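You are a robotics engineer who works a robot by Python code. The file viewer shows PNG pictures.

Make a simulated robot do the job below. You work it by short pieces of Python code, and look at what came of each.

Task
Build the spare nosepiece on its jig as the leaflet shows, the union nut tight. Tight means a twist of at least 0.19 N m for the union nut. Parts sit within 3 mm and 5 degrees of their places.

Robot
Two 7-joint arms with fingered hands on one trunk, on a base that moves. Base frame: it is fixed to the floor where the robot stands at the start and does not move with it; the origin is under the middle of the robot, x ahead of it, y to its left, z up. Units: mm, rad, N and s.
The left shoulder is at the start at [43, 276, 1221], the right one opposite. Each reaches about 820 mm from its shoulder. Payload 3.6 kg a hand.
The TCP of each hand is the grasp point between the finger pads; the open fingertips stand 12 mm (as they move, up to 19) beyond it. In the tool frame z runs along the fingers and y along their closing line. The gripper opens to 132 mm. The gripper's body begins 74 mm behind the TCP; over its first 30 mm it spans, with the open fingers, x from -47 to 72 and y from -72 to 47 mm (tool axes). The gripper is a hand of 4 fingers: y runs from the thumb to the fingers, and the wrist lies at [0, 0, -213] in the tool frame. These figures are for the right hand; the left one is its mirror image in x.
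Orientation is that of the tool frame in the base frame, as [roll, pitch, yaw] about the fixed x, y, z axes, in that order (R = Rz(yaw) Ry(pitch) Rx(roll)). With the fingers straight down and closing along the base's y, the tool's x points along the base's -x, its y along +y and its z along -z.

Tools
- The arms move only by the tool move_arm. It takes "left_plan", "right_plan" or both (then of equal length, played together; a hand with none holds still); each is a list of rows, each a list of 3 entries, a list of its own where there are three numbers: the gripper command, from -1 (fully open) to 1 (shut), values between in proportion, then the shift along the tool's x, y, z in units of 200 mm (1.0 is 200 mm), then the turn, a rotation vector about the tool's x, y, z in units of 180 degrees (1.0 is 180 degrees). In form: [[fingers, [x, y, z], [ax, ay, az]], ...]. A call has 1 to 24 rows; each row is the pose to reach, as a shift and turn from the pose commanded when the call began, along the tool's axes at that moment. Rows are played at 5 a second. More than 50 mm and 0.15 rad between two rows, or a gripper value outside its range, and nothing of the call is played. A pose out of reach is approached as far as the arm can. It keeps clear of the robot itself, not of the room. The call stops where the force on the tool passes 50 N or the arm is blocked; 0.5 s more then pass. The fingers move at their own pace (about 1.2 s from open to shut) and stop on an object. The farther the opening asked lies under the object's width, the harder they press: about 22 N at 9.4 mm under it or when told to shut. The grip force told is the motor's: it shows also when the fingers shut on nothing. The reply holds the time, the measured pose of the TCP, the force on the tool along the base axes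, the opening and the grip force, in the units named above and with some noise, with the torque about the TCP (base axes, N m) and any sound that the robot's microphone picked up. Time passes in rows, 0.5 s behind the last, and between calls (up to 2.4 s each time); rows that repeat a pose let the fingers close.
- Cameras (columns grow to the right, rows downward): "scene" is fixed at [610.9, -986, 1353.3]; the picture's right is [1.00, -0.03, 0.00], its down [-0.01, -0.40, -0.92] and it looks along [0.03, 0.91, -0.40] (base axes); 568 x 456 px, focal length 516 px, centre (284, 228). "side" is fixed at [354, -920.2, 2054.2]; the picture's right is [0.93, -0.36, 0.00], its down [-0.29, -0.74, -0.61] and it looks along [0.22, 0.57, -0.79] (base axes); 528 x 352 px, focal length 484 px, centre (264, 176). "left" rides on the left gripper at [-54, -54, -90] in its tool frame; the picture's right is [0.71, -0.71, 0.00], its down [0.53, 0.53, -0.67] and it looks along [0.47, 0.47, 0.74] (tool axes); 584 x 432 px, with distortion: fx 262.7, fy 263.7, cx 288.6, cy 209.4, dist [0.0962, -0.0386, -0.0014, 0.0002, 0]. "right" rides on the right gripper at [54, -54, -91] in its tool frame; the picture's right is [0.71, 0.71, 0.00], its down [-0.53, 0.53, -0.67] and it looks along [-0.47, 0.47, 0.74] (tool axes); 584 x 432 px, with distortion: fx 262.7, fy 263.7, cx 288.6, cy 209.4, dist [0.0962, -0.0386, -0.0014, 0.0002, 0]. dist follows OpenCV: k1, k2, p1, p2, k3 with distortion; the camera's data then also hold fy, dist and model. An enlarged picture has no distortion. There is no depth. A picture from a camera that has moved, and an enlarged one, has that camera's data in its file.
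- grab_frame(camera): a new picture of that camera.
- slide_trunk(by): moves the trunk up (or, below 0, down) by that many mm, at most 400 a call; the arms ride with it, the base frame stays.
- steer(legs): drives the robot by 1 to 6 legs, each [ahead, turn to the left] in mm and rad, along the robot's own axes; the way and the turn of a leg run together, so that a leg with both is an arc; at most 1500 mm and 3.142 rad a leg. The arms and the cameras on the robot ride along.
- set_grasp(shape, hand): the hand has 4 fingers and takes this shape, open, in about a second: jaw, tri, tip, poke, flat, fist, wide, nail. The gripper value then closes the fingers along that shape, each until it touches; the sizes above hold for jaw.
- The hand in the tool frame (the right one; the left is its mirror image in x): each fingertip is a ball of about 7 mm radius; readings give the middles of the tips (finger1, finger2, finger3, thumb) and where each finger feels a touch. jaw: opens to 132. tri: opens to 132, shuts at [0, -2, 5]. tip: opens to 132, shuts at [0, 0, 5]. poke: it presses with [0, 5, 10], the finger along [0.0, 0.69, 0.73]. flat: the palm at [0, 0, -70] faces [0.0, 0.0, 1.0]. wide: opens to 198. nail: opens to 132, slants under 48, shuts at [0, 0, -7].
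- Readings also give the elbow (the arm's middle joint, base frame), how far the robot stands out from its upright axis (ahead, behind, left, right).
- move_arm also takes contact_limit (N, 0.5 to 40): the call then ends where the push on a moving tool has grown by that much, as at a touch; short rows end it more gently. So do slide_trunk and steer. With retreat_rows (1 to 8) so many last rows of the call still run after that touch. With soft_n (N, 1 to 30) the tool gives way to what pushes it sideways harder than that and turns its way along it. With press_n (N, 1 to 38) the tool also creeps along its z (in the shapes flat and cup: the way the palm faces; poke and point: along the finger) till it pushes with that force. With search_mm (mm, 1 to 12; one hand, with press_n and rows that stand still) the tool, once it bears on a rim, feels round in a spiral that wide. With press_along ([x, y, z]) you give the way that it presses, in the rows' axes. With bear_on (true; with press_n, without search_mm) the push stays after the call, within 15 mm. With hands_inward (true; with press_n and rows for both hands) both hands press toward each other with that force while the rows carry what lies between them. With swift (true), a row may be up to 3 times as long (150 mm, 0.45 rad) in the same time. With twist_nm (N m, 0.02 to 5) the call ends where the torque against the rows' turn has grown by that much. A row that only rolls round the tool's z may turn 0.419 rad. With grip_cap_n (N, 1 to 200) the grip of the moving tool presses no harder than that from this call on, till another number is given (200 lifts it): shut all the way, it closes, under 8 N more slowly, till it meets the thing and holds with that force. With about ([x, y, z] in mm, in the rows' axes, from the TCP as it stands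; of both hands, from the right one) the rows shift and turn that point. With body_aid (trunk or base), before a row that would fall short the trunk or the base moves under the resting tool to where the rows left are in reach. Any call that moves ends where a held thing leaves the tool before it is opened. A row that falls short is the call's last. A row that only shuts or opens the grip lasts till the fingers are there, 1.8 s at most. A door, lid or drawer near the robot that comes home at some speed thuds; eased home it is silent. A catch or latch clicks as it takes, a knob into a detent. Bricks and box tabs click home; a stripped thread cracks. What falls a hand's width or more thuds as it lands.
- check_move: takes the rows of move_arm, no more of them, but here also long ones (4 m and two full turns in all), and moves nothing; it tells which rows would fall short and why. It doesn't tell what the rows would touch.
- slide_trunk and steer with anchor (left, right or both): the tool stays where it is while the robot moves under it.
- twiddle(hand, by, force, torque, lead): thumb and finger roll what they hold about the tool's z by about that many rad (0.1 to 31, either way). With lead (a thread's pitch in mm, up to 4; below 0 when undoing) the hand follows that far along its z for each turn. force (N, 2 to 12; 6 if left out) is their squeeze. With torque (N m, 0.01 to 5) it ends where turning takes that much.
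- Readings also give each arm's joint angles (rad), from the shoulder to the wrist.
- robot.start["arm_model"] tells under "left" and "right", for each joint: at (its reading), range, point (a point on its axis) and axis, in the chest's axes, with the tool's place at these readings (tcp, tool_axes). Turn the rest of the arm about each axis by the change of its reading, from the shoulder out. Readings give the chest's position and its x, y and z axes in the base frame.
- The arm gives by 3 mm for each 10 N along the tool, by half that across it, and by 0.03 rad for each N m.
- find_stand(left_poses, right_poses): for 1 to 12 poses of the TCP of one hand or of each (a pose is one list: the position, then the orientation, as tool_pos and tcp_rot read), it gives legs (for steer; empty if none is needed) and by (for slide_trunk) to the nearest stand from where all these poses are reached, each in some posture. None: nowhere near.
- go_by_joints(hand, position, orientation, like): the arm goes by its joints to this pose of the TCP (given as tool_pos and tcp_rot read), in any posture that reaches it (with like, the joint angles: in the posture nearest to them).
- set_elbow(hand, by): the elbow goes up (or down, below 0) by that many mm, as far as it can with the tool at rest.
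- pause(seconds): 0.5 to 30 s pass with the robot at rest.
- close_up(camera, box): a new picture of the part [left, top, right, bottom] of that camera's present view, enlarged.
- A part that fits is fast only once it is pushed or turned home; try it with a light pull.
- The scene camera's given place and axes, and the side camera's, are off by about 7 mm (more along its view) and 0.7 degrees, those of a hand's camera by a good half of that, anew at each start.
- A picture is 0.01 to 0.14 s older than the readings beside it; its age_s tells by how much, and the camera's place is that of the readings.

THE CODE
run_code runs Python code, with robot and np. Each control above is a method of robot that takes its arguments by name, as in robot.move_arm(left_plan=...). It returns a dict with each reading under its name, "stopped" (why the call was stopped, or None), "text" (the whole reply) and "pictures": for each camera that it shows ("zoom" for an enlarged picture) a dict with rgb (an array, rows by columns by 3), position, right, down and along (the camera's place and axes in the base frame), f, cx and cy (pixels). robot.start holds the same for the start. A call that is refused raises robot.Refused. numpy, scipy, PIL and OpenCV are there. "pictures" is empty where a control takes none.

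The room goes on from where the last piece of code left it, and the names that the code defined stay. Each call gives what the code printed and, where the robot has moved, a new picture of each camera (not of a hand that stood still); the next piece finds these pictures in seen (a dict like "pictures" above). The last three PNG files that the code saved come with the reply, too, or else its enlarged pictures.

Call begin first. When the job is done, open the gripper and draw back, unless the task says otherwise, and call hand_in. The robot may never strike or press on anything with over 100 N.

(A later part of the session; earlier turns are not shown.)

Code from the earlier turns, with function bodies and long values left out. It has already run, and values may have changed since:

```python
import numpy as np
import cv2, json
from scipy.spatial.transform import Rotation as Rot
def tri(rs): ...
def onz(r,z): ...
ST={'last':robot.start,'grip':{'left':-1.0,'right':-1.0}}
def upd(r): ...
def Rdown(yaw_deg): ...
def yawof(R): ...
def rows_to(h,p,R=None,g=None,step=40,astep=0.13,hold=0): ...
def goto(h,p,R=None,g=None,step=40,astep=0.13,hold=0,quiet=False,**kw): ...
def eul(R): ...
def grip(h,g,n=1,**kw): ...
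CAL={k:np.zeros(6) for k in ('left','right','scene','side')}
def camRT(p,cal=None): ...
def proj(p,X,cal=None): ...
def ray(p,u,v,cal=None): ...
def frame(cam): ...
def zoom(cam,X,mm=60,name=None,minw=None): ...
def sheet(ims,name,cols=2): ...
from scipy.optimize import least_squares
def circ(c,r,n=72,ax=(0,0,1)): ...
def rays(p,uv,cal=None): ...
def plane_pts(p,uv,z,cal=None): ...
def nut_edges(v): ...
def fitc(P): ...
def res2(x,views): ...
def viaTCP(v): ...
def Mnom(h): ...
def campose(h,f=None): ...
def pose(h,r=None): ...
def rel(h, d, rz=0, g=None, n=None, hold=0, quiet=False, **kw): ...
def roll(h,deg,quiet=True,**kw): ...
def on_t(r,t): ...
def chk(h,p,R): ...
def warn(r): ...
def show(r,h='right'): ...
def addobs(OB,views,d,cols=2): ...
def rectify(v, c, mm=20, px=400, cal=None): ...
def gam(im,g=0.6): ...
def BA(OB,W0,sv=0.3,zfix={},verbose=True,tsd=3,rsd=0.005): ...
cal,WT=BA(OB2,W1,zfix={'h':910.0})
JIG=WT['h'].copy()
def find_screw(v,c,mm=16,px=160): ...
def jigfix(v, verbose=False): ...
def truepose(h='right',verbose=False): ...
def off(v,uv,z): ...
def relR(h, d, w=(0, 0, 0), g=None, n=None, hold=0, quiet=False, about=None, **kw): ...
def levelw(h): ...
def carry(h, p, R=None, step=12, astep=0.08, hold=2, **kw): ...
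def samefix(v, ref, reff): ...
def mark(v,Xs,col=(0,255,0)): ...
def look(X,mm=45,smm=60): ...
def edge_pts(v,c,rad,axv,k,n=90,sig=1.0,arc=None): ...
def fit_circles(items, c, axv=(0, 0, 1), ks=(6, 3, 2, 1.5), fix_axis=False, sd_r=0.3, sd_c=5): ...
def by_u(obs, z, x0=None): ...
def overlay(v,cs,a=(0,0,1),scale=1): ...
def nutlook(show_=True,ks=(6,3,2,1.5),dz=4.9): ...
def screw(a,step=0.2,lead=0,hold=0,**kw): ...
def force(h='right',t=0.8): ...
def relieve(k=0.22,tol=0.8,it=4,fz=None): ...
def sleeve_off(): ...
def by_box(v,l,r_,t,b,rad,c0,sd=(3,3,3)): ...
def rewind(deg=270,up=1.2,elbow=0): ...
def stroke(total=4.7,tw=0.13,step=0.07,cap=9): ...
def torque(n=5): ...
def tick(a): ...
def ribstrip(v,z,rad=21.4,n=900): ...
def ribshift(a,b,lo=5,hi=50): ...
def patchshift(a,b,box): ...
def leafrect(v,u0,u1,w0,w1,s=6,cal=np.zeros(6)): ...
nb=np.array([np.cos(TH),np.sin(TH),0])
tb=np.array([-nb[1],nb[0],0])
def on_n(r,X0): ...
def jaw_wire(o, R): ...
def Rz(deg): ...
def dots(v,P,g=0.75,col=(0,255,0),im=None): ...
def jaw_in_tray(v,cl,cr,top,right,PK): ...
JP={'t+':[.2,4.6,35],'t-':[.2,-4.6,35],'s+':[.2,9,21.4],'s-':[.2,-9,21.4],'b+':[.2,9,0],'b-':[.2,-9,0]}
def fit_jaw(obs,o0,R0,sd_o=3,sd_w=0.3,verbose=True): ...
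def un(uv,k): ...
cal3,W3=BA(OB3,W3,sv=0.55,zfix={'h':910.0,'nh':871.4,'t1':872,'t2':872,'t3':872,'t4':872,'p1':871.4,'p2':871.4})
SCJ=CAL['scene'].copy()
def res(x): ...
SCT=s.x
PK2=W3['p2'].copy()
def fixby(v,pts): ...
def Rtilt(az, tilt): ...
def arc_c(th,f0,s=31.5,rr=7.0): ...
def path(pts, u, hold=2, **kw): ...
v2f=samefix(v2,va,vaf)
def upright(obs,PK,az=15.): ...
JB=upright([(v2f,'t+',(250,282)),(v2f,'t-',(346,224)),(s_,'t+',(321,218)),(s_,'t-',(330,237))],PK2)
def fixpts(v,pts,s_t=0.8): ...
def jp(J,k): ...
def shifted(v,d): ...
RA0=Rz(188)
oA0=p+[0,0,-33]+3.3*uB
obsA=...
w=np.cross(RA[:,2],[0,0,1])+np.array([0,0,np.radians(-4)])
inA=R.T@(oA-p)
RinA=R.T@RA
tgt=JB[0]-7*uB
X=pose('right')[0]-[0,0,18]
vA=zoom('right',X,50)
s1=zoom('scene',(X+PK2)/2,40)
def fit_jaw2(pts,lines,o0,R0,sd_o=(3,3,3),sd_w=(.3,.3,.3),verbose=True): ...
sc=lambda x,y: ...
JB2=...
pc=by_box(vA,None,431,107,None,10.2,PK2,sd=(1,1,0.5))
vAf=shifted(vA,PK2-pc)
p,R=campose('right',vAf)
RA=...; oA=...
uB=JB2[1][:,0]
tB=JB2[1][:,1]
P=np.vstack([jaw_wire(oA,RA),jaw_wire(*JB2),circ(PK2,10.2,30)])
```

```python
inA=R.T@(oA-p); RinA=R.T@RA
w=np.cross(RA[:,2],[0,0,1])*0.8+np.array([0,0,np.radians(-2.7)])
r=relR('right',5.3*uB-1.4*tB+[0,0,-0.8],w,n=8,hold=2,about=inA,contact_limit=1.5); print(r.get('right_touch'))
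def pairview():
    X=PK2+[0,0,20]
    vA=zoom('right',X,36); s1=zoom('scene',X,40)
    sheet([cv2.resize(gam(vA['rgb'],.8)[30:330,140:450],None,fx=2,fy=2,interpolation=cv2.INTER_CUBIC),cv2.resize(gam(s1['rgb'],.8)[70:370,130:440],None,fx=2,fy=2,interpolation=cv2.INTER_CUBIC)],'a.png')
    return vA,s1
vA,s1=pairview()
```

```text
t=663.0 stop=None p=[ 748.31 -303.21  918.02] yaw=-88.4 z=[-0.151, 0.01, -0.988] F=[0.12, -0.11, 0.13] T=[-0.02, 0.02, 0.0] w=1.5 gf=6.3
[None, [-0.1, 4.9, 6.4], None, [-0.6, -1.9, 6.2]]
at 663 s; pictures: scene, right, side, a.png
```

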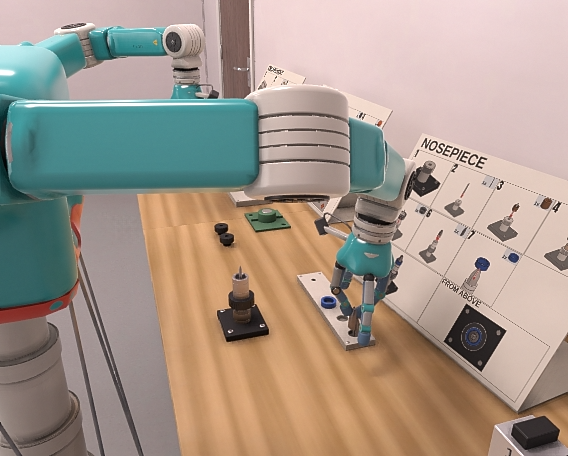

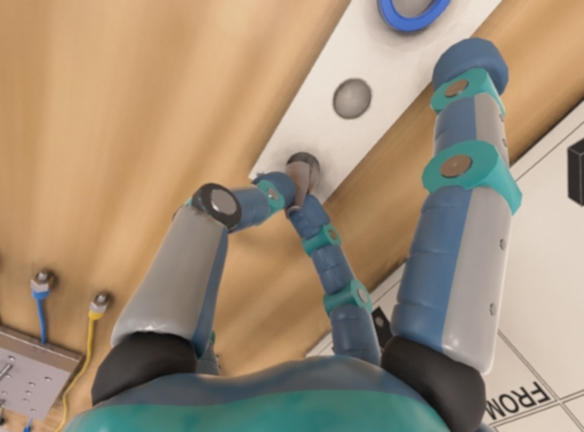

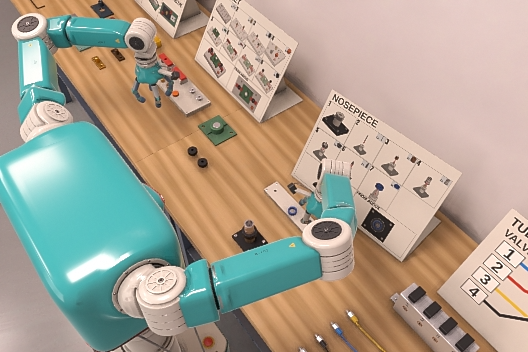

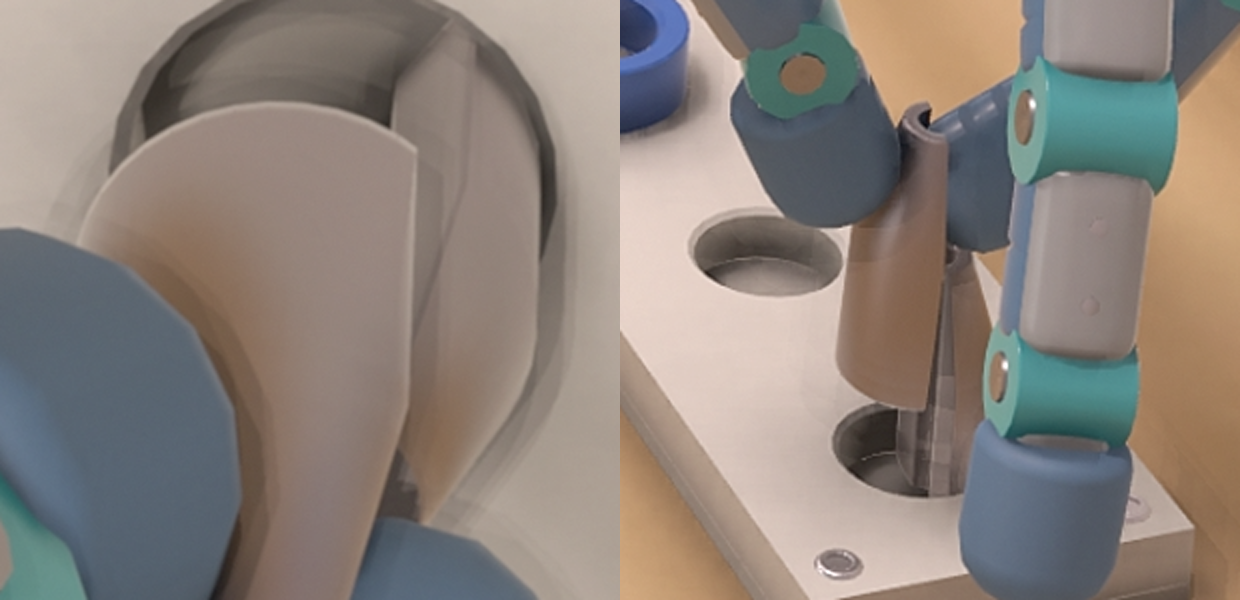

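```python
sc=lambda x,y:(130+(x-620)/2,70+y/2); hc=lambda x,y:(140+x/2,30+y/2)
sheet([gam(vA['rgb'],.8),gam(s1['rgb'],.8)],'b.png')
pc=by_box(vA,hc(109,0)[0],hc(558,0)[0],None,None,10.2,PK2,sd=(0.7,0.7,0.5)); print('pocket seen at',pc-PK2); vAf=shifted(vA,PK2-pc)
p,R=campose('right',vAf)
oA,RA=fit_jaw2([(vAf,'b-',hc(418,150)),(vAf,'s-',hc(408,408)),(s1,'b+',sc(925,407)),(s1,'t+',sc(947,137)),(s1,'t-',sc(926,102))],[(s1,'b+','s+',sc(939,290)),(vAf,'s-','t-',hc(360,590))],p+R@inA,R@RinA,sd_w=(.1,.1,.1))
print('in tool',R.T@(oA-p),'rel B: u,t',(oA-JB2[0])@uB,(oA-JB2[0])@tB)
P=np.vstack([jaw_wire(oA,RA),jaw_wire(*JB2),circ(PK2,10.2,30)])
sheet([cv2.resize(dots(vAf,P),None,fx=1.4,fy=1.4,interpolation=cv2.INTER_CUBIC),cv2.resize(dots(s1,P)[70:370,130:440],None,fx=2,fy=2,interpolation=cv2.INTER_CUBIC)],'a.png')
```

```text
pocket seen at [-0.76  0.64  0.73]
bottom [ 751.12 -303.67  884.66] tilt n,t deg [2.63 1.04] az 181.6 res [-0.2 -0.2  1.3 -0.4  0.6  0.3 -0.5  0.4  3.2 -2.4 -0.1  0.3]
in tool [-0.33  6.94 31.95] rel B: u,t -1.7086545616183926 -1.7348114630259541
at 663 s; pictures: b.png, a.png
```

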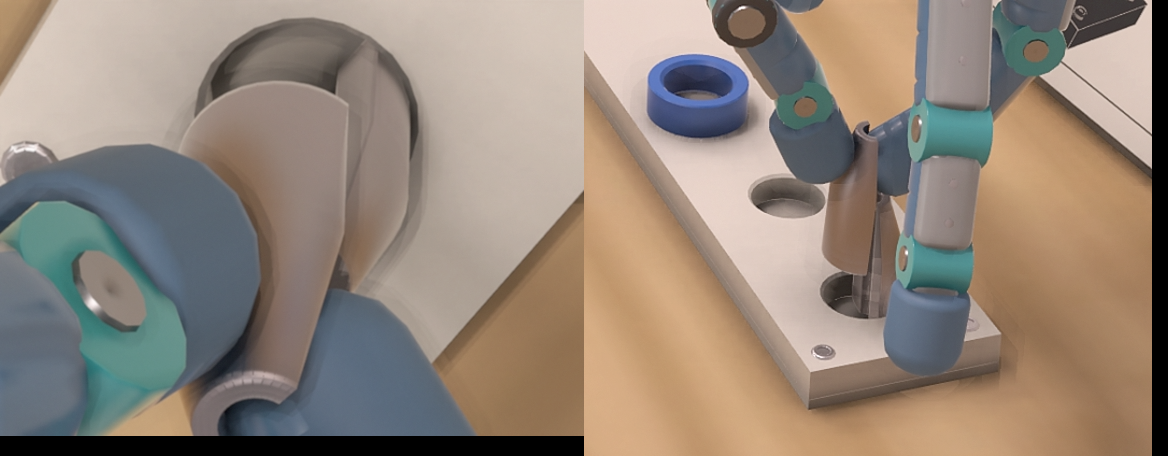

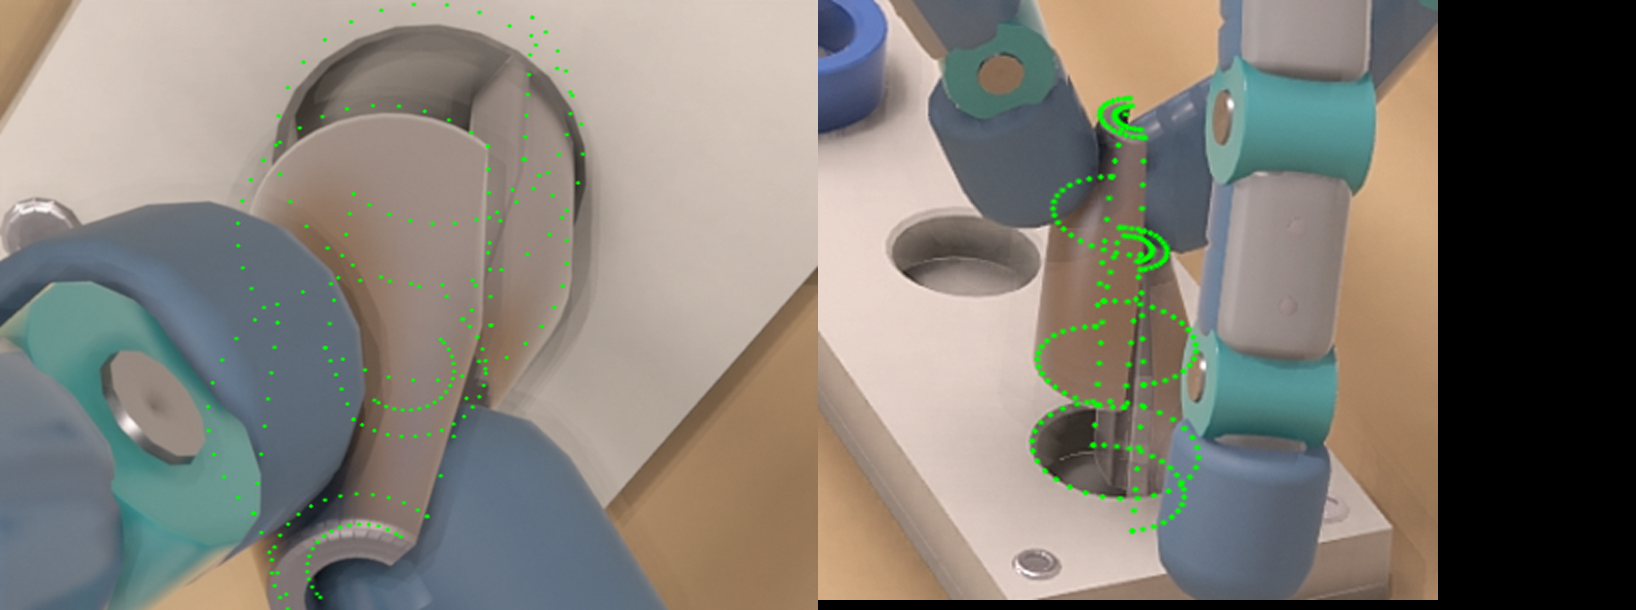

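```python
def fixrim(v,pts,rims,s_t=0.9):
    c0=CAL[v['cam']]
    def res(x):
        out=[list((proj(v,X,c0+x)[0]-u)/1.5) for X,u in pts]
        for c,rad,bx in rims:
            uv=proj(v,circ(c,rad,180),c0+x); out.append([(m-b)/1.5 for b,m in zip(bx,(uv[:,0].min(),uv[:,0].max(),uv[:,1].min(),uv[:,1].max())) if b is not None])
        return np.r_[np.concatenate(out),x[:3]/s_t,x[3:]/0.001]
    s=least_squares(res,np.zeros(6),x_scale=[1,1,1,.002,.002,.002]); w=dict(v); Rc,o=camRT(v,s.x); w['position']=o; w['right'],w['down'],w['along']=Rc.T; print('shift',o-v['position'],'res',s.fun[:-6]); return w
vAf=fixrim(vA,[(W3['t3'],(29,163))],[(PK2,10.2,(194.5,419,18,None))])
p,R=campose('right',vAf)
oA,RA=fit_jaw2([(vAf,'b-',hc(418,150)),(vAf,'s-',hc(408,408)),(vAf,'t-',(298,389)),(s1,'b+',sc(925,407)),(s1,'t+',sc(947,137)),(s1,'t-',sc(926,102))],[(s1,'b+','s+',sc(939,290))],p+R@inA,R@RinA,sd_w=(.1,.1,.1))
JB3=fit_jaw2([(s1,'t-',sc(953,272))],[(s1,'b+','s+',sc(898,430)),(s1,'b-','s-',sc(951,450)),(s1,'b-','s-',sc(955,400)),(vAf,'b+','s+',hc(474,60)),(vAf,'b+','s+',hc(466,185)),(vAf,'s+','t+',hc(425,310))],JB2[0],JB2[1],sd_o=(1,1,.2),sd_w=(.02,.02,.1))
print('in tool',R.T@(oA-p),'rel B: u,t',(oA-JB3[0])@uB,(oA-JB3[0])@tB,'B from pocket',(JB3[0]-PK2)@uB,(JB3[0]-PK2)@tB,'A from pocket',(oA-PK2)@uB,(oA-PK2)@tB)
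P=np.vstack([jaw_wire(oA,RA),circ(PK2,10.2,30)]); Q=jaw_wire(*JB3)
sheet([cv2.resize(dots(vAf,Q,col=(255,0,0),im=dots(vAf,P)),None,fx=1.4,fy=1.4,interpolation=cv2.INTER_CUBIC),cv2.resize(dots(s1,Q,col=(255,0,0),im=dots(s1,P))[70:370,130:440],None,fx=2,fy=2,interpolation=cv2.INTER_CUBIC)],'a.png')
```

```text
shift [-0.08  0.1  -0.94] res [ 0.26  1.68  1.84 -2.05 -1.68]
bottom [ 750.64 -302.79  884.58] tilt n,t deg [ 2.57 -0.89] az 184.6 res [-0.3  0.2  0.2  1.3 -0.3 -3.1 -0.4 -0.7 -0.2  2.3  1.2 -1.9  0.3]
bottom [ 753.23 -301.9   865.36] tilt n,t deg [ 0.24 -0.61] az 9.5 res [-0.6 -0.  -0.  -0.1  0.2 -0.   0.4 -0.5]
in tool [-0.21  7.28 31.77] rel B: u,t -2.749898801341801 -0.611744018032392 B from pocket 0.6643812657467744 0.27884988488516227 A from pocket -2.0855175355950264 -0.33289413314722965
at 663 s; pictures: a.png
```

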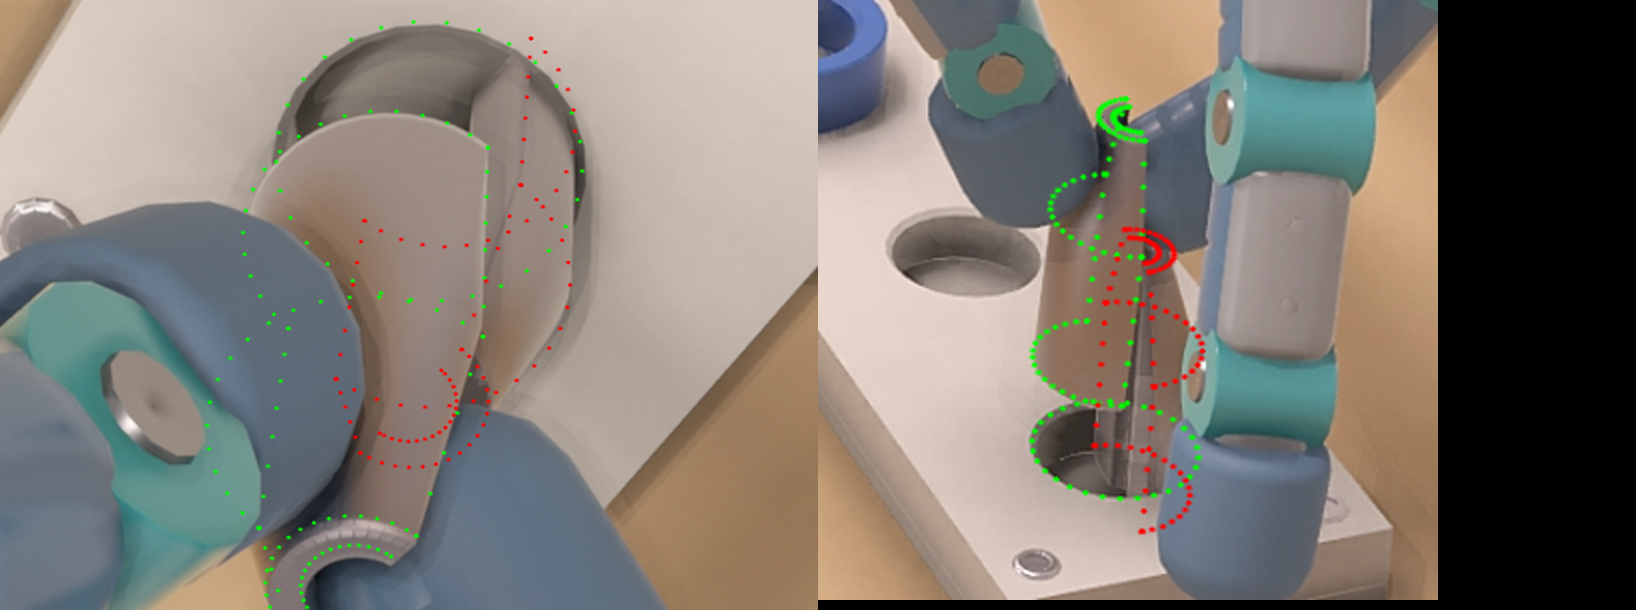

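```python
inA=R.T@(oA-p); RinA=R.T@RA; JB=JB3; uB=JB[1][:,0]; tB=JB[1][:,1]
w=np.cross(RA[:,2],[0,0,1])*1.05+np.array([0,0,np.radians(3.3)])
r=relR('right',2.2*uB+0.4*tB+[0,0,-0.3],w,n=6,hold=2,about=inA,contact_limit=1.5); print(r.get('right_touch'))
vA,s1=pairview()
sheet([gam(vA['rgb'],.8)],'b.png')
```

```text
t=664.8 stop=None p=[ 747.62 -301.5   917.45] yaw=-85.1 z=[-0.103, -0.001, -0.995] F=[0.15, -0.27, -0.25] T=[0.01, 0.02, 0.0] w=1.6 gf=6.5
[None, [0.4, 3.1, 4.9], None, [0.2, -2.3, 6.0]]
at 665 s; pictures: scene, right, side, a.png, b.png
```

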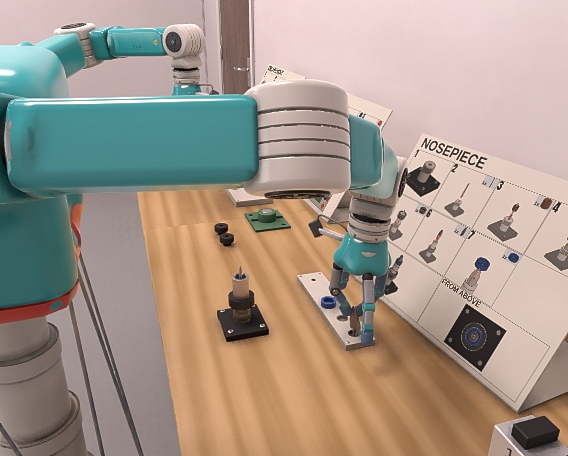

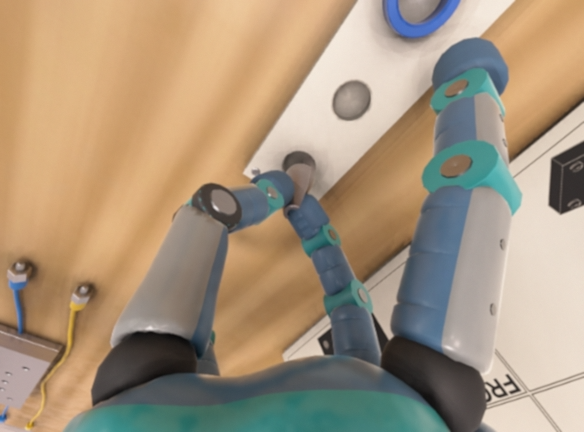

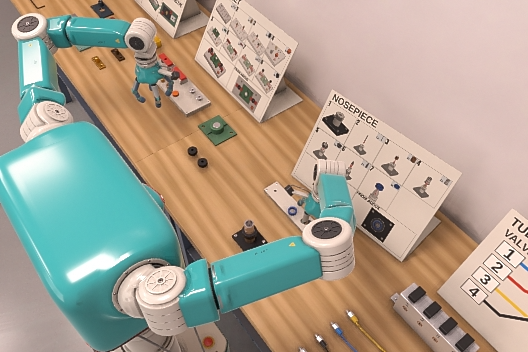

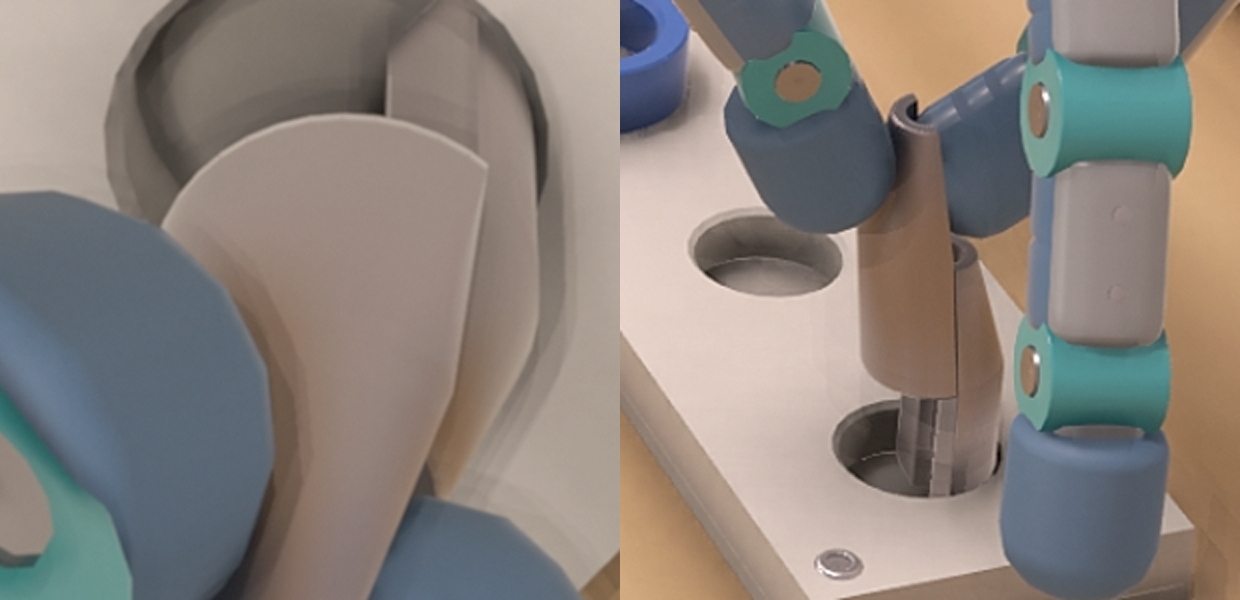

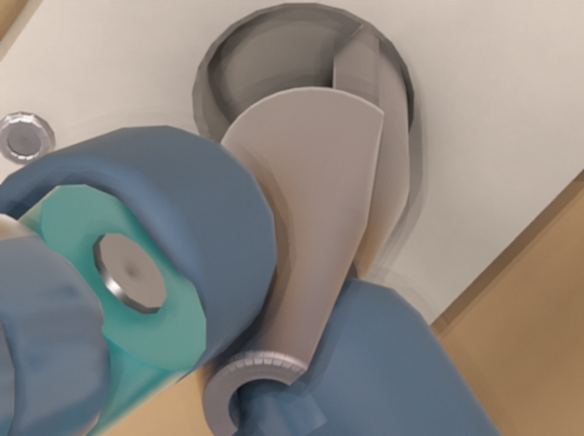

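```python
vAf=fixrim(vA,[(W3['t3'],(25.5,137))],[(PK2,10.2,(192.5,414.5,2,None))])
p,R=campose('right',vAf)
oA,RA=fit_jaw2([(vAf,'b-',hc(489,165)),(vAf,'s-',hc(455,392)),(vAf,'t-',(307,369)),(s1,'b+',sc(955,397)),(s1,'t+',sc(938,128)),(s1,'t-',sc(915,94))],[(s1,'b+','s+',sc(954,290))],p+R@inA,R@RinA,sd_w=(.1,.1,.1))
JB3=fit_jaw2([(s1,'t-',sc(955,272))],[(s1,'b+','s+',sc(898,430)),(s1,'b-','s-',sc(953,450)),(s1,'b-','s-',sc(957,400)),(vAf,'b+','s+',hc(478,30)),(vAf,'b+','s+',hc(478,130))],JB[0],JB[1],sd_o=(1,1,.2),sd_w=(.02,.02,.1))
print('in tool',R.T@(oA-p),'rel B: u,t',(oA-JB3[0])@uB,(oA-JB3[0])@tB,'B from pocket',(JB3[0]-PK2)@uB,(JB3[0]-PK2)@tB,'A from pocket',(oA-PK2)@uB,(oA-PK2)@tB)
P=np.vstack([jaw_wire(oA,RA),circ(PK2,10.2,30)]); Q=jaw_wire(*JB3)
sheet([cv2.resize(dots(vAf,Q,col=(255,0,0),im=dots(vAf,P)),None,fx=1.4,fy=1.4,interpolation=cv2.INTER_CUBIC),cv2.resize(dots(s1,Q,col=(255,0,0),im=dots(s1,P))[70:370,130:440],None,fx=2,fy=2,interpolation=cv2.INTER_CUBIC)],'a.png')
```

```text
shift [ 0.51 -0.37 -0.56] res [-0.4   0.33  1.99 -1.57 -0.28]
bottom [ 753.99 -301.35  884.91] tilt n,t deg [-4.58  0.46] az 189.0 res [-0.3  0.1 -0.4  1.7  0.2 -0.6  0.4 -0.9  0.8  3.6 -0.  -0.5 -0.4]
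bottom [ 753.33 -301.73  865.3 ] tilt n,t deg [ 0.64 -0.66] az 9.9 res [-0.1 -0.4  0.1 -0.4  0.4 -0.3  0.4]
in tool [-0.24  9.14 31.22] rel B: u,t 0.6085006458675978 0.46098292724380885 B from pocket 0.8175093935623268 0.3278755558213221 A from pocket 1.4260100394299244 0.7888584830651308
at 665 s; pictures: a.png
```

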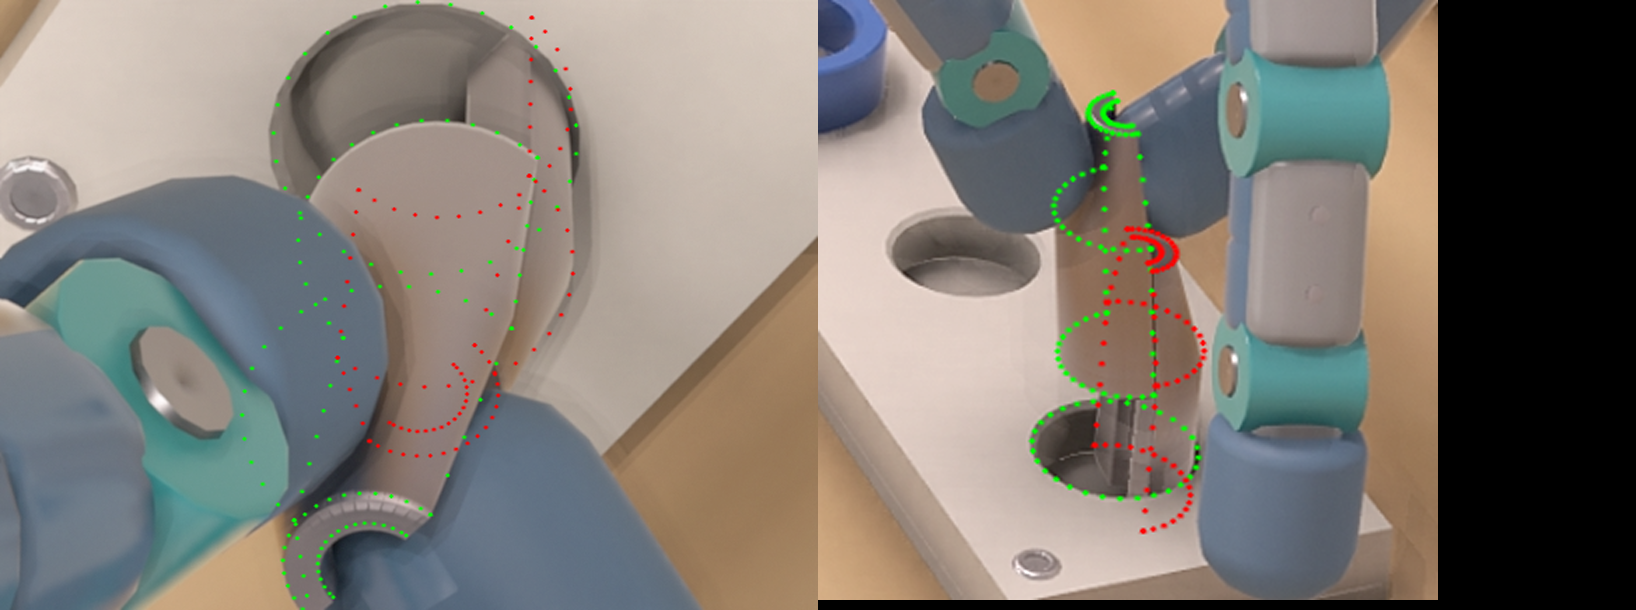

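```python
inA=R.T@(oA-p); RinA=R.T@RA; JB=JB3; uB=JB[1][:,0]; tB=JB[1][:,1]
w=np.cross(RA[:,2],[0,0,1])*0.75
r=relR('right',-0.6*uB-0.45*tB+[0,0,0.3],w,n=6,hold=2,about=inA,contact_limit=1.5); print(r.get('right_touch'))
vA,s1=pairview()
sheet([gam(vA['rgb'],.8)],'b.png')
```

```text
t=666.7 stop=None p=[ 749.09 -301.82  918.4 ] yaw=-85.1 z=[-0.162, -0.008, -0.987] F=[0.28, -0.17, 0.08] T=[-0.02, -0.02, -0.01] w=1.7 gf=6.4
[None, [0.4, 4.5, 4.4], None, [0.4, -1.5, 6.0]]
at 667 s; pictures: scene, right, side, a.png, b.png
```

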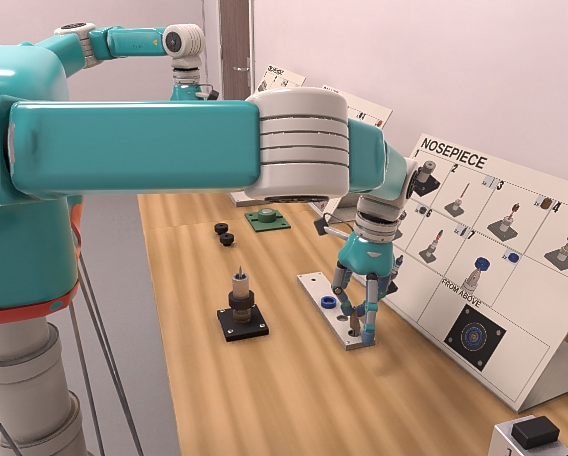

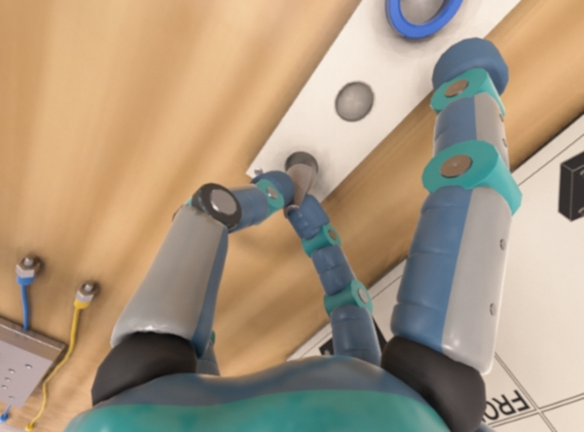

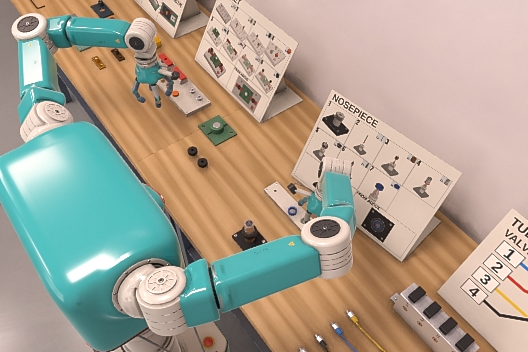

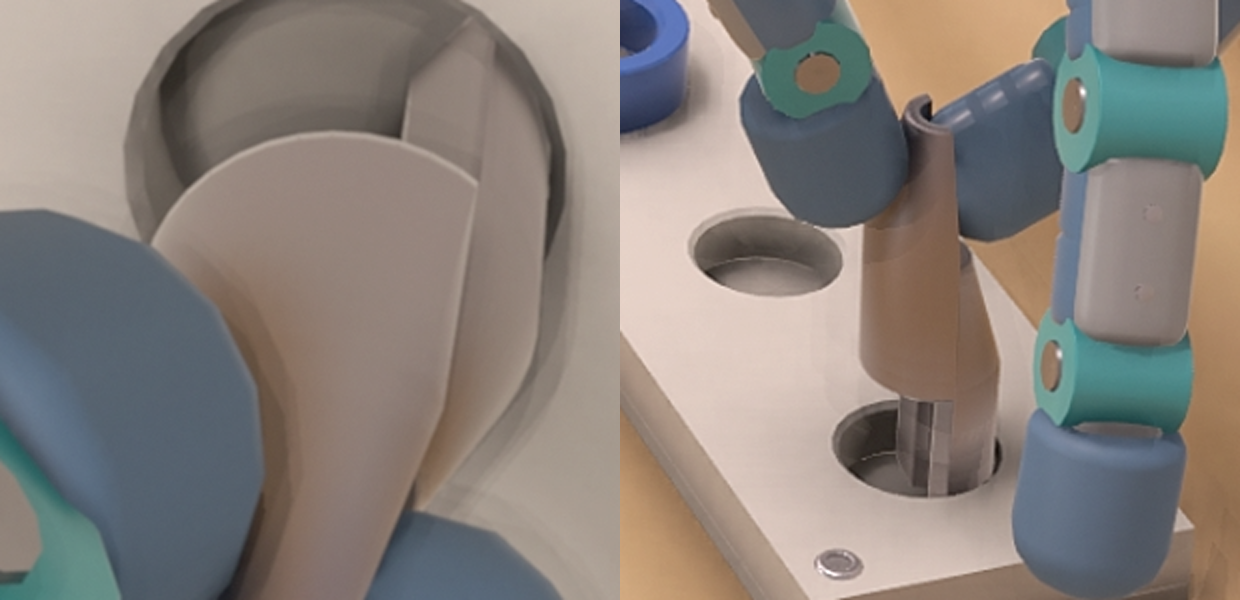

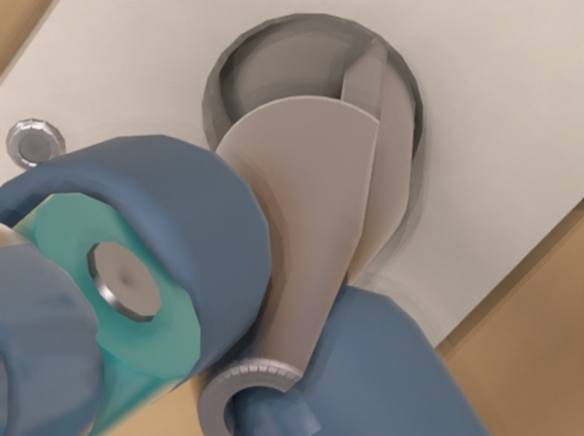

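```python
import inspect
print(ST)
pairview()
```

```text
{'last': {'stopped': None, 'text': "time: 666.7\nleft_tool_pos: [449.2, 201.6, 1060.1]\nleft_tcp_rot: [3.14, 0.0, 3.141]\nleft_contact_force: [-0.1, 0.2, 1.0]\nleft_mean force: [0.19, 0.05, 0.36]\nleft_torque: [0.03, 0.0, 0.0]\nleft_grip_width: 60.2\nleft_grasp_force: 0.2\nleft_shape: jaw\nleft_fingertips: [[-36.0, -0.6, 4.8], [-0.1, 37.4, 4.5], [35.7, 0.5, 4.3], [-0.7, -35.7, 4.8]]\nleft_joint angles: [0.923, 1.571, -0.728, 2.14, -1.407, 1.623, -1.028]\nleft_elbow: [186.7, 325.4, 1256.3]\nright_tool_pos: [749.5, -302.8, 916.7]\nright_tcp_rot: [-2.978, -0.006, 1.658]\nright_contact_force: [0.4, 0.7, -0.8]\nright_mean force: [0.28, -0.17, 0.08]\nright_torque: [-0.02, -0.02, -0.01]\nright_grip_width: 1.7\nright_grasp_force: 6.4\nright_shape: tip\nright_fingertips: [[74.2, 0.0, 3.6], [-0.3, 6.8, 5.5], [-74.6, 0.2, 3.7], [-0.1, -7.1, 4.7]]\nright_touch: [-, [0.4, 4.5, 4.4], -, [0.4, -1.5, 6.0]]\nright_joint angles: [1.518, 0.693, -1.691, 1.278, -1.236, 1.267, -2.162]\nright_elbow: [641.1, -528.8, 1230.6]\nright joints allow a turn about the tool's z of: [5.585, -0.873]\ntrunk travel left (down, up): [-486.0, 190.0]\nrobot x, y, heading: [208.5, -265.0, 0.274]\nstands out: [600.0, 256.0, 643.0, 449.0]\nchest position: [213.3, -265.5, 1207.7]\nchest axes: [[0.9617, 0.2739, -0.0136], [-0.2739, 0.9618, 0.0], [0.013, 0.0037, 0.9999]]", 'time': 666.7, 'left_tool_pos': [449.2, 201.6, 1060.1], 'left_tcp_rot': [3.14, 0.0, 3.141], 'left_contact_force': [-0.1, 0.2, 1.0], 'left_mean force': [0.19, 0.05, 0.36], 'left_torque': [0.03, 0.0, 0.0], 'left_grip_width': 60.2, 'left_grasp_force': 0.2, 'left_shape': 'jaw', 'left_fingertips': [[-36.0, -0.6, 4.8], [-0.1, 37.4, 4.5], [35.7, 0.5, 4.3], [-0.7, -35.7, 4.8]], 'left_joint angles':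 [0.923, 1.571, -0.728, 2.14, -1.407, 1.623, -1.028], 'left_elbow': [186.7, 325.4, 1256.3], 'right_tool_pos': [749.5, -302.8, 916.7], 'right_tcp_rot': [-2.978, -0.006, 1.658], 'right_contact_force': [0.4, 0.7, -0.8], 'right_mean force': [0.28, -0.17, 0.08], 'right_torque': [-0.02, -0.02, -0.01], 'right_grip_width': 1.7, 'right_grasp_force': 6.4, 'right_shape': 'tip', 'right_fingertips': [[74.2, 0.0, 3.6], [-0.3, 6.8, 5.5], [-74.6, 0.2, 3.7], [-0.1, -7.1, 4.7]], 'right_touch': [None, [0.4, 4.5, 4.4], None, [0.4, -1.5, 6.0]], 'right_joint angles': [1.518, 0.693, -1.691, 1.278, -1.236, 1.267, -2.162], 'right_elbow': [641.1, -528.8, 1230.6], "right joints allow a turn about the tool's z of": [5.585, -0.873], 'trunk travel left (down, up)': [-486.0, 190.0], 'robot x, y, heading': [208.5, -265.0, 0.274], 'stands out': [600.0, 256.0, 643.0, 449.0], 'chest position': [213.3, -265.5, 1207.7], 'chest axes': [[0.9617, 0.2739, -0.0136], [-0.2739, 0.9618, 0.0], [0.013, 0.0037, 0.9999]], 'pictures': {}}, 'grip': {'left': 0.1, 'right': 1.0}}
at 667 s; pictures: a.png
```

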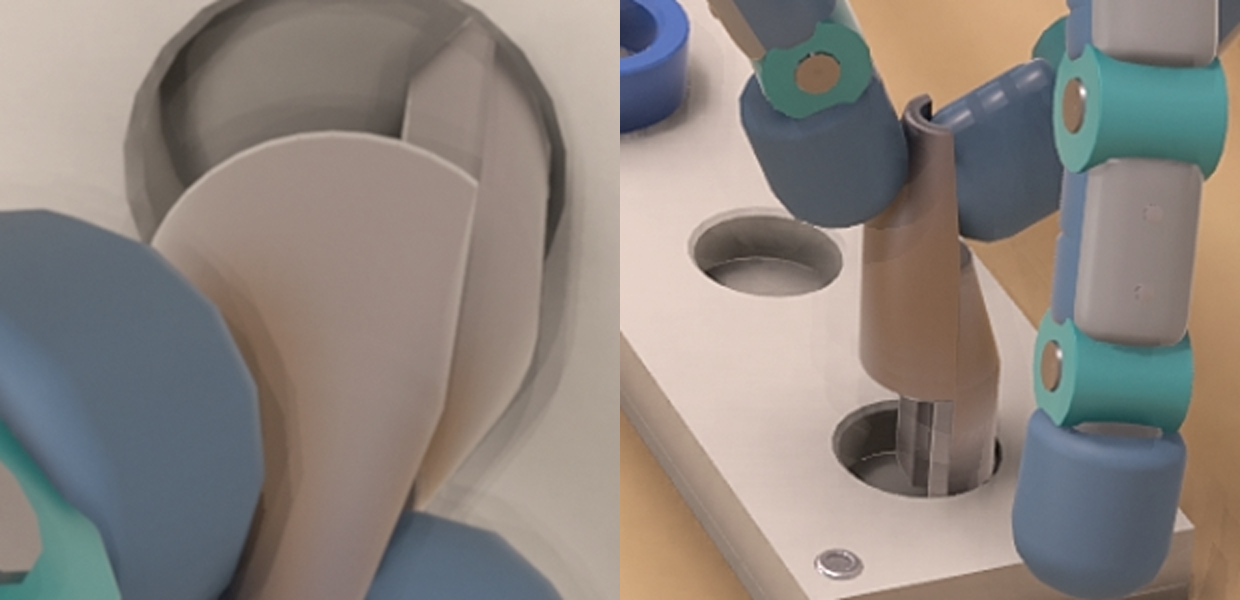

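```python
r=relR('right',[0,0,-1.0],n=2,hold=2)
vA,s1=pairview()
im0=cv2.imread('a.png')
r=grip('right',0.72,3); show(r,'right'); print([l for l in r['text'].split('\n') if 'sound' in l or 'hear' in l])
vA,s1=pairview()
im1=cv2.imread('a.png')
cv2.imwrite('a.png',np.vstack([im0,im1]))
```

```text
t=667.6 stop=None p=[ 750.9  -301.62  916.95] yaw=-85.1 z=[-0.161, -0.008, -0.987] F=[0.18, -0.42, -0.49] T=[0.01, -0.01, -0.03] w=1.7 gf=6.5
t=669.2 stop=None p=[ 750.89 -301.73  917.05] yaw=-85.1 z=[-0.161, -0.008, -0.987] F=[-0.26, -0.09, -0.04] T=[-0.02, -0.02, 0.02] w=18.4 gf=0.1
[]
at 669 s; pictures: scene, right, side, a.png
```

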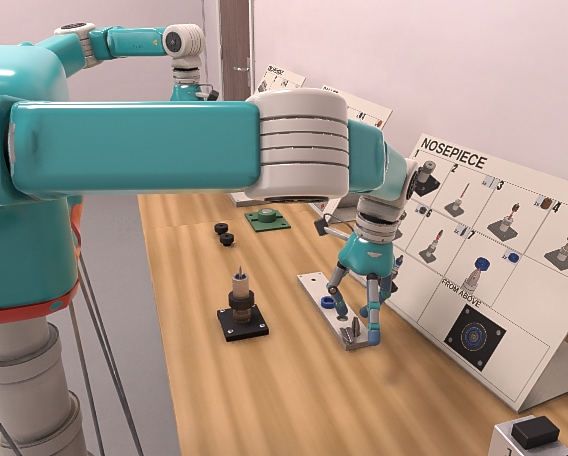

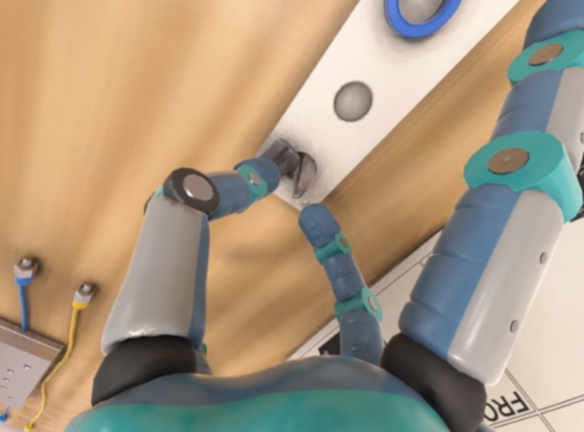

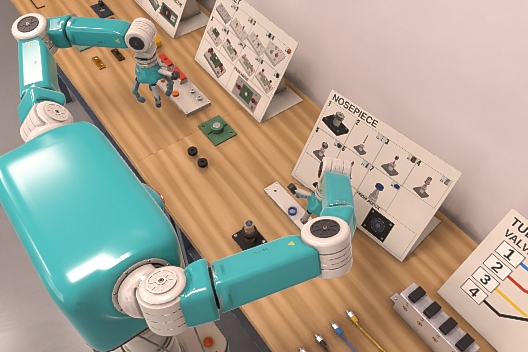

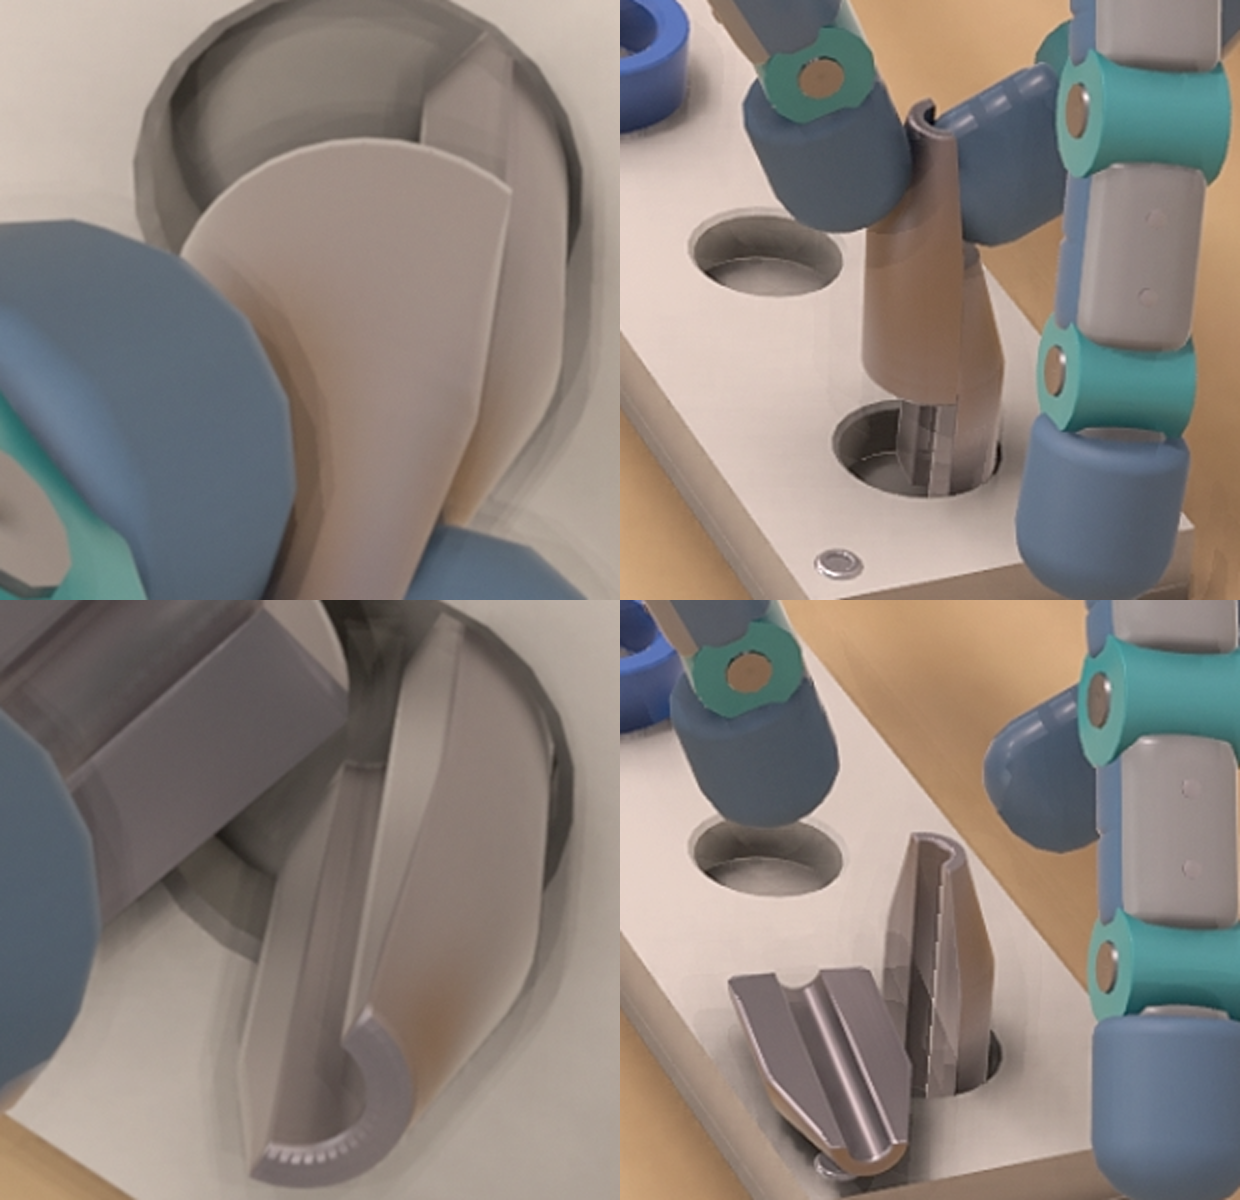

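```python
r=relR('right',[0,0,25],n=4,hold=2)
X=PK2+[-8,-10,10]
vA=zoom('right',X,45); s1=zoom('scene',X,45); s2=zoom('side',X,70)
print(vA['rgb'].shape,s1['rgb'].shape)
sheet([gam(vA['rgb'],.8),gam(s1['rgb'],.8),gam(s2['rgb'],.8)],'a.png',2)
```

```text
t=670.5 stop=None p=[ 749.03 -301.79  942.64] yaw=-85.0 z=[-0.16, -0.007, -0.987] F=[0.05, -0.06, -0.13] T=[-0.05, -0.02, 0.02] w=18.6 gf=0.1
(436, 584, 3) (456, 568, 3)
at 671 s; pictures: scene, right, side, a.png
```

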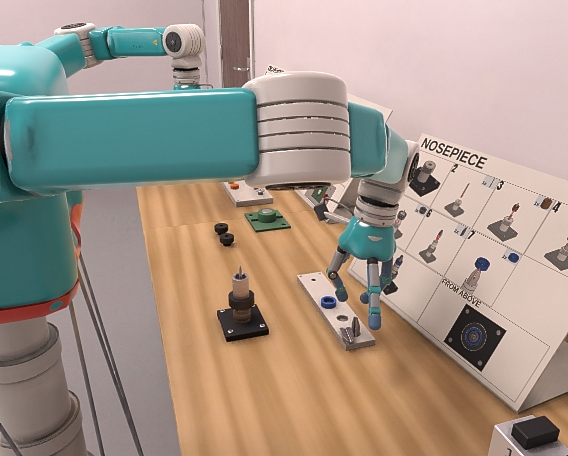

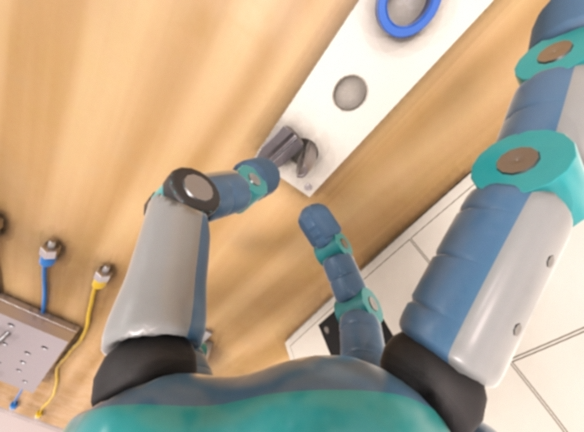

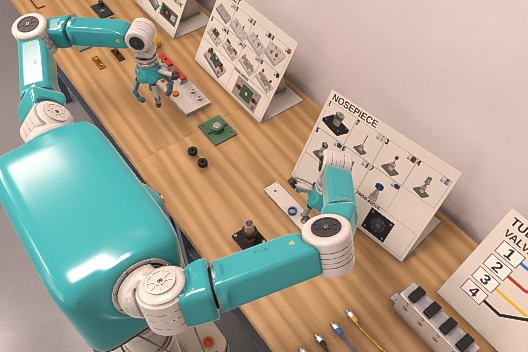

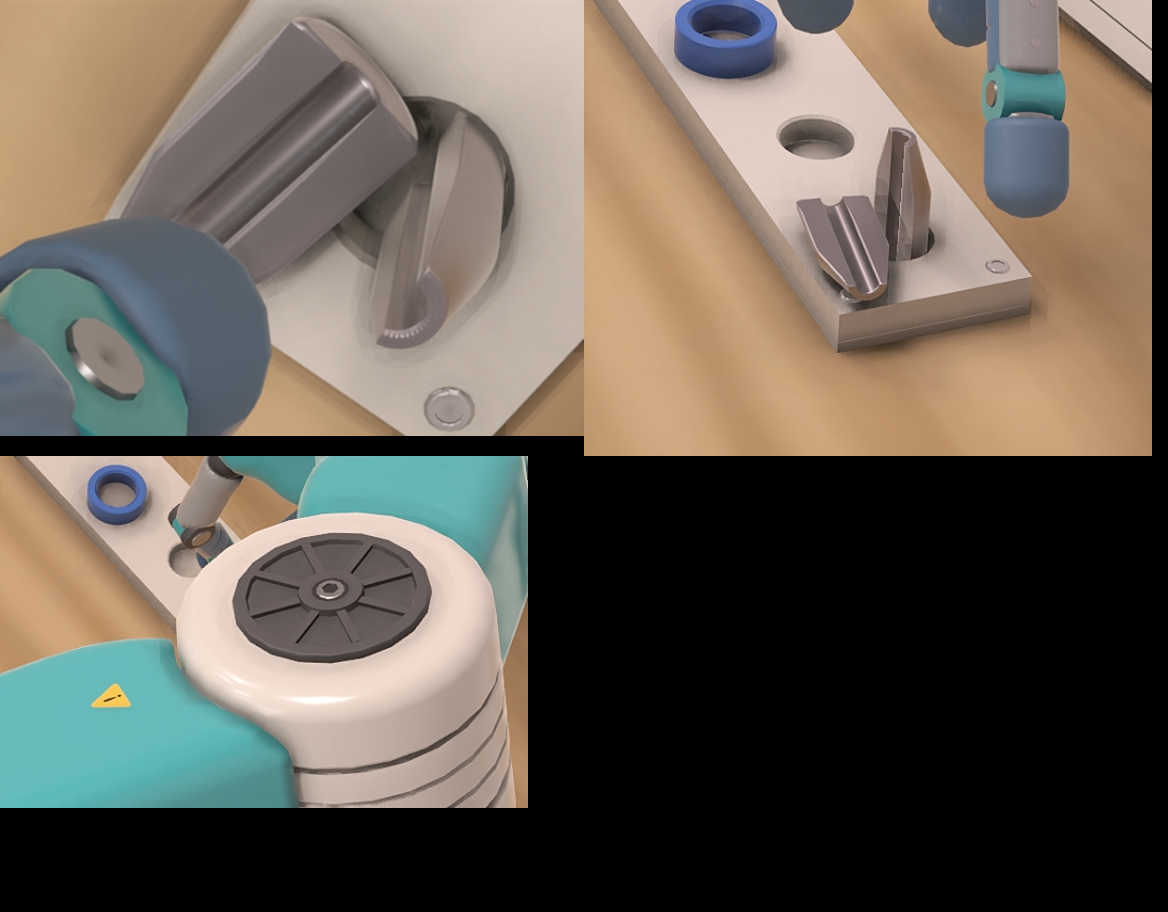

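```python
import os; print(os.listdir('.'))
print(W3,WT)
CAL['scene']=SCJ
s=zoom('scene',JIG+[0,0,45],40); CAL['scene']=SCT
sheet([gam(s['rgb'],.8)],'a.png',1)
```

```text
['now.json', '.link', '.new', 'a.png', '.mark', 'c.png', '.shown', 'printed.txt', 'pics', 'b.png']
{'h': array([ 574.4 , -256.86,  909.97]), 's1': array([ 607.77, -280.1 ,  874.56]), 's2': array([ 557.1 , -294.04,  873.85]), 's3': array([ 540.68, -233.5 ,  874.01]), 's4': array([ 591.42, -219.77,  873.73]), 'tip': array([ 705.43, -128.35,  938.73]), 'nh': array([ 705.62, -128.19,  871.39]), 't1': array([ 719.03, -105.  ,  872.05]), 't2': array([ 682.23, -115.04,  871.99]), 'bush': array([ 717.52, -171.94,  887.18]), 'ring': array([ 722.76, -218.67,  879.98]), 't3': array([ 738.99, -325.72,  871.92]), 't4': array([ 775.79, -315.72,  871.98]), 'p1': array([ 740.92, -258.69,  871.45]), 'p2': array([ 752.62, -302.24,  871.44])} {'h': array([ 574.41, -256.87,  909.99]), 's1': array([ 608.01, -280.25,  874.24]), 's2': array([ 557.01, -294.3 ,  873.46]), 's3': array([ 540.47, -233.38,  873.68]), 's4': array([ 591.54, -219.55,  873.4 ]), 'tip': array([ 705.49, -128.33,  939.29]), 'nh': array([ 705.7 , -128.12,  871.41]), 't1': array([ 719.16, -104.83,  872.15]), 't2': array([ 682.19, -114.92,  871.98]), 'bush': array([ 717.66, -172.15,  887.17]), 'ring': array([ 722.95, -219.07,  879.89])}
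at 671 s; pictures: a.png
```

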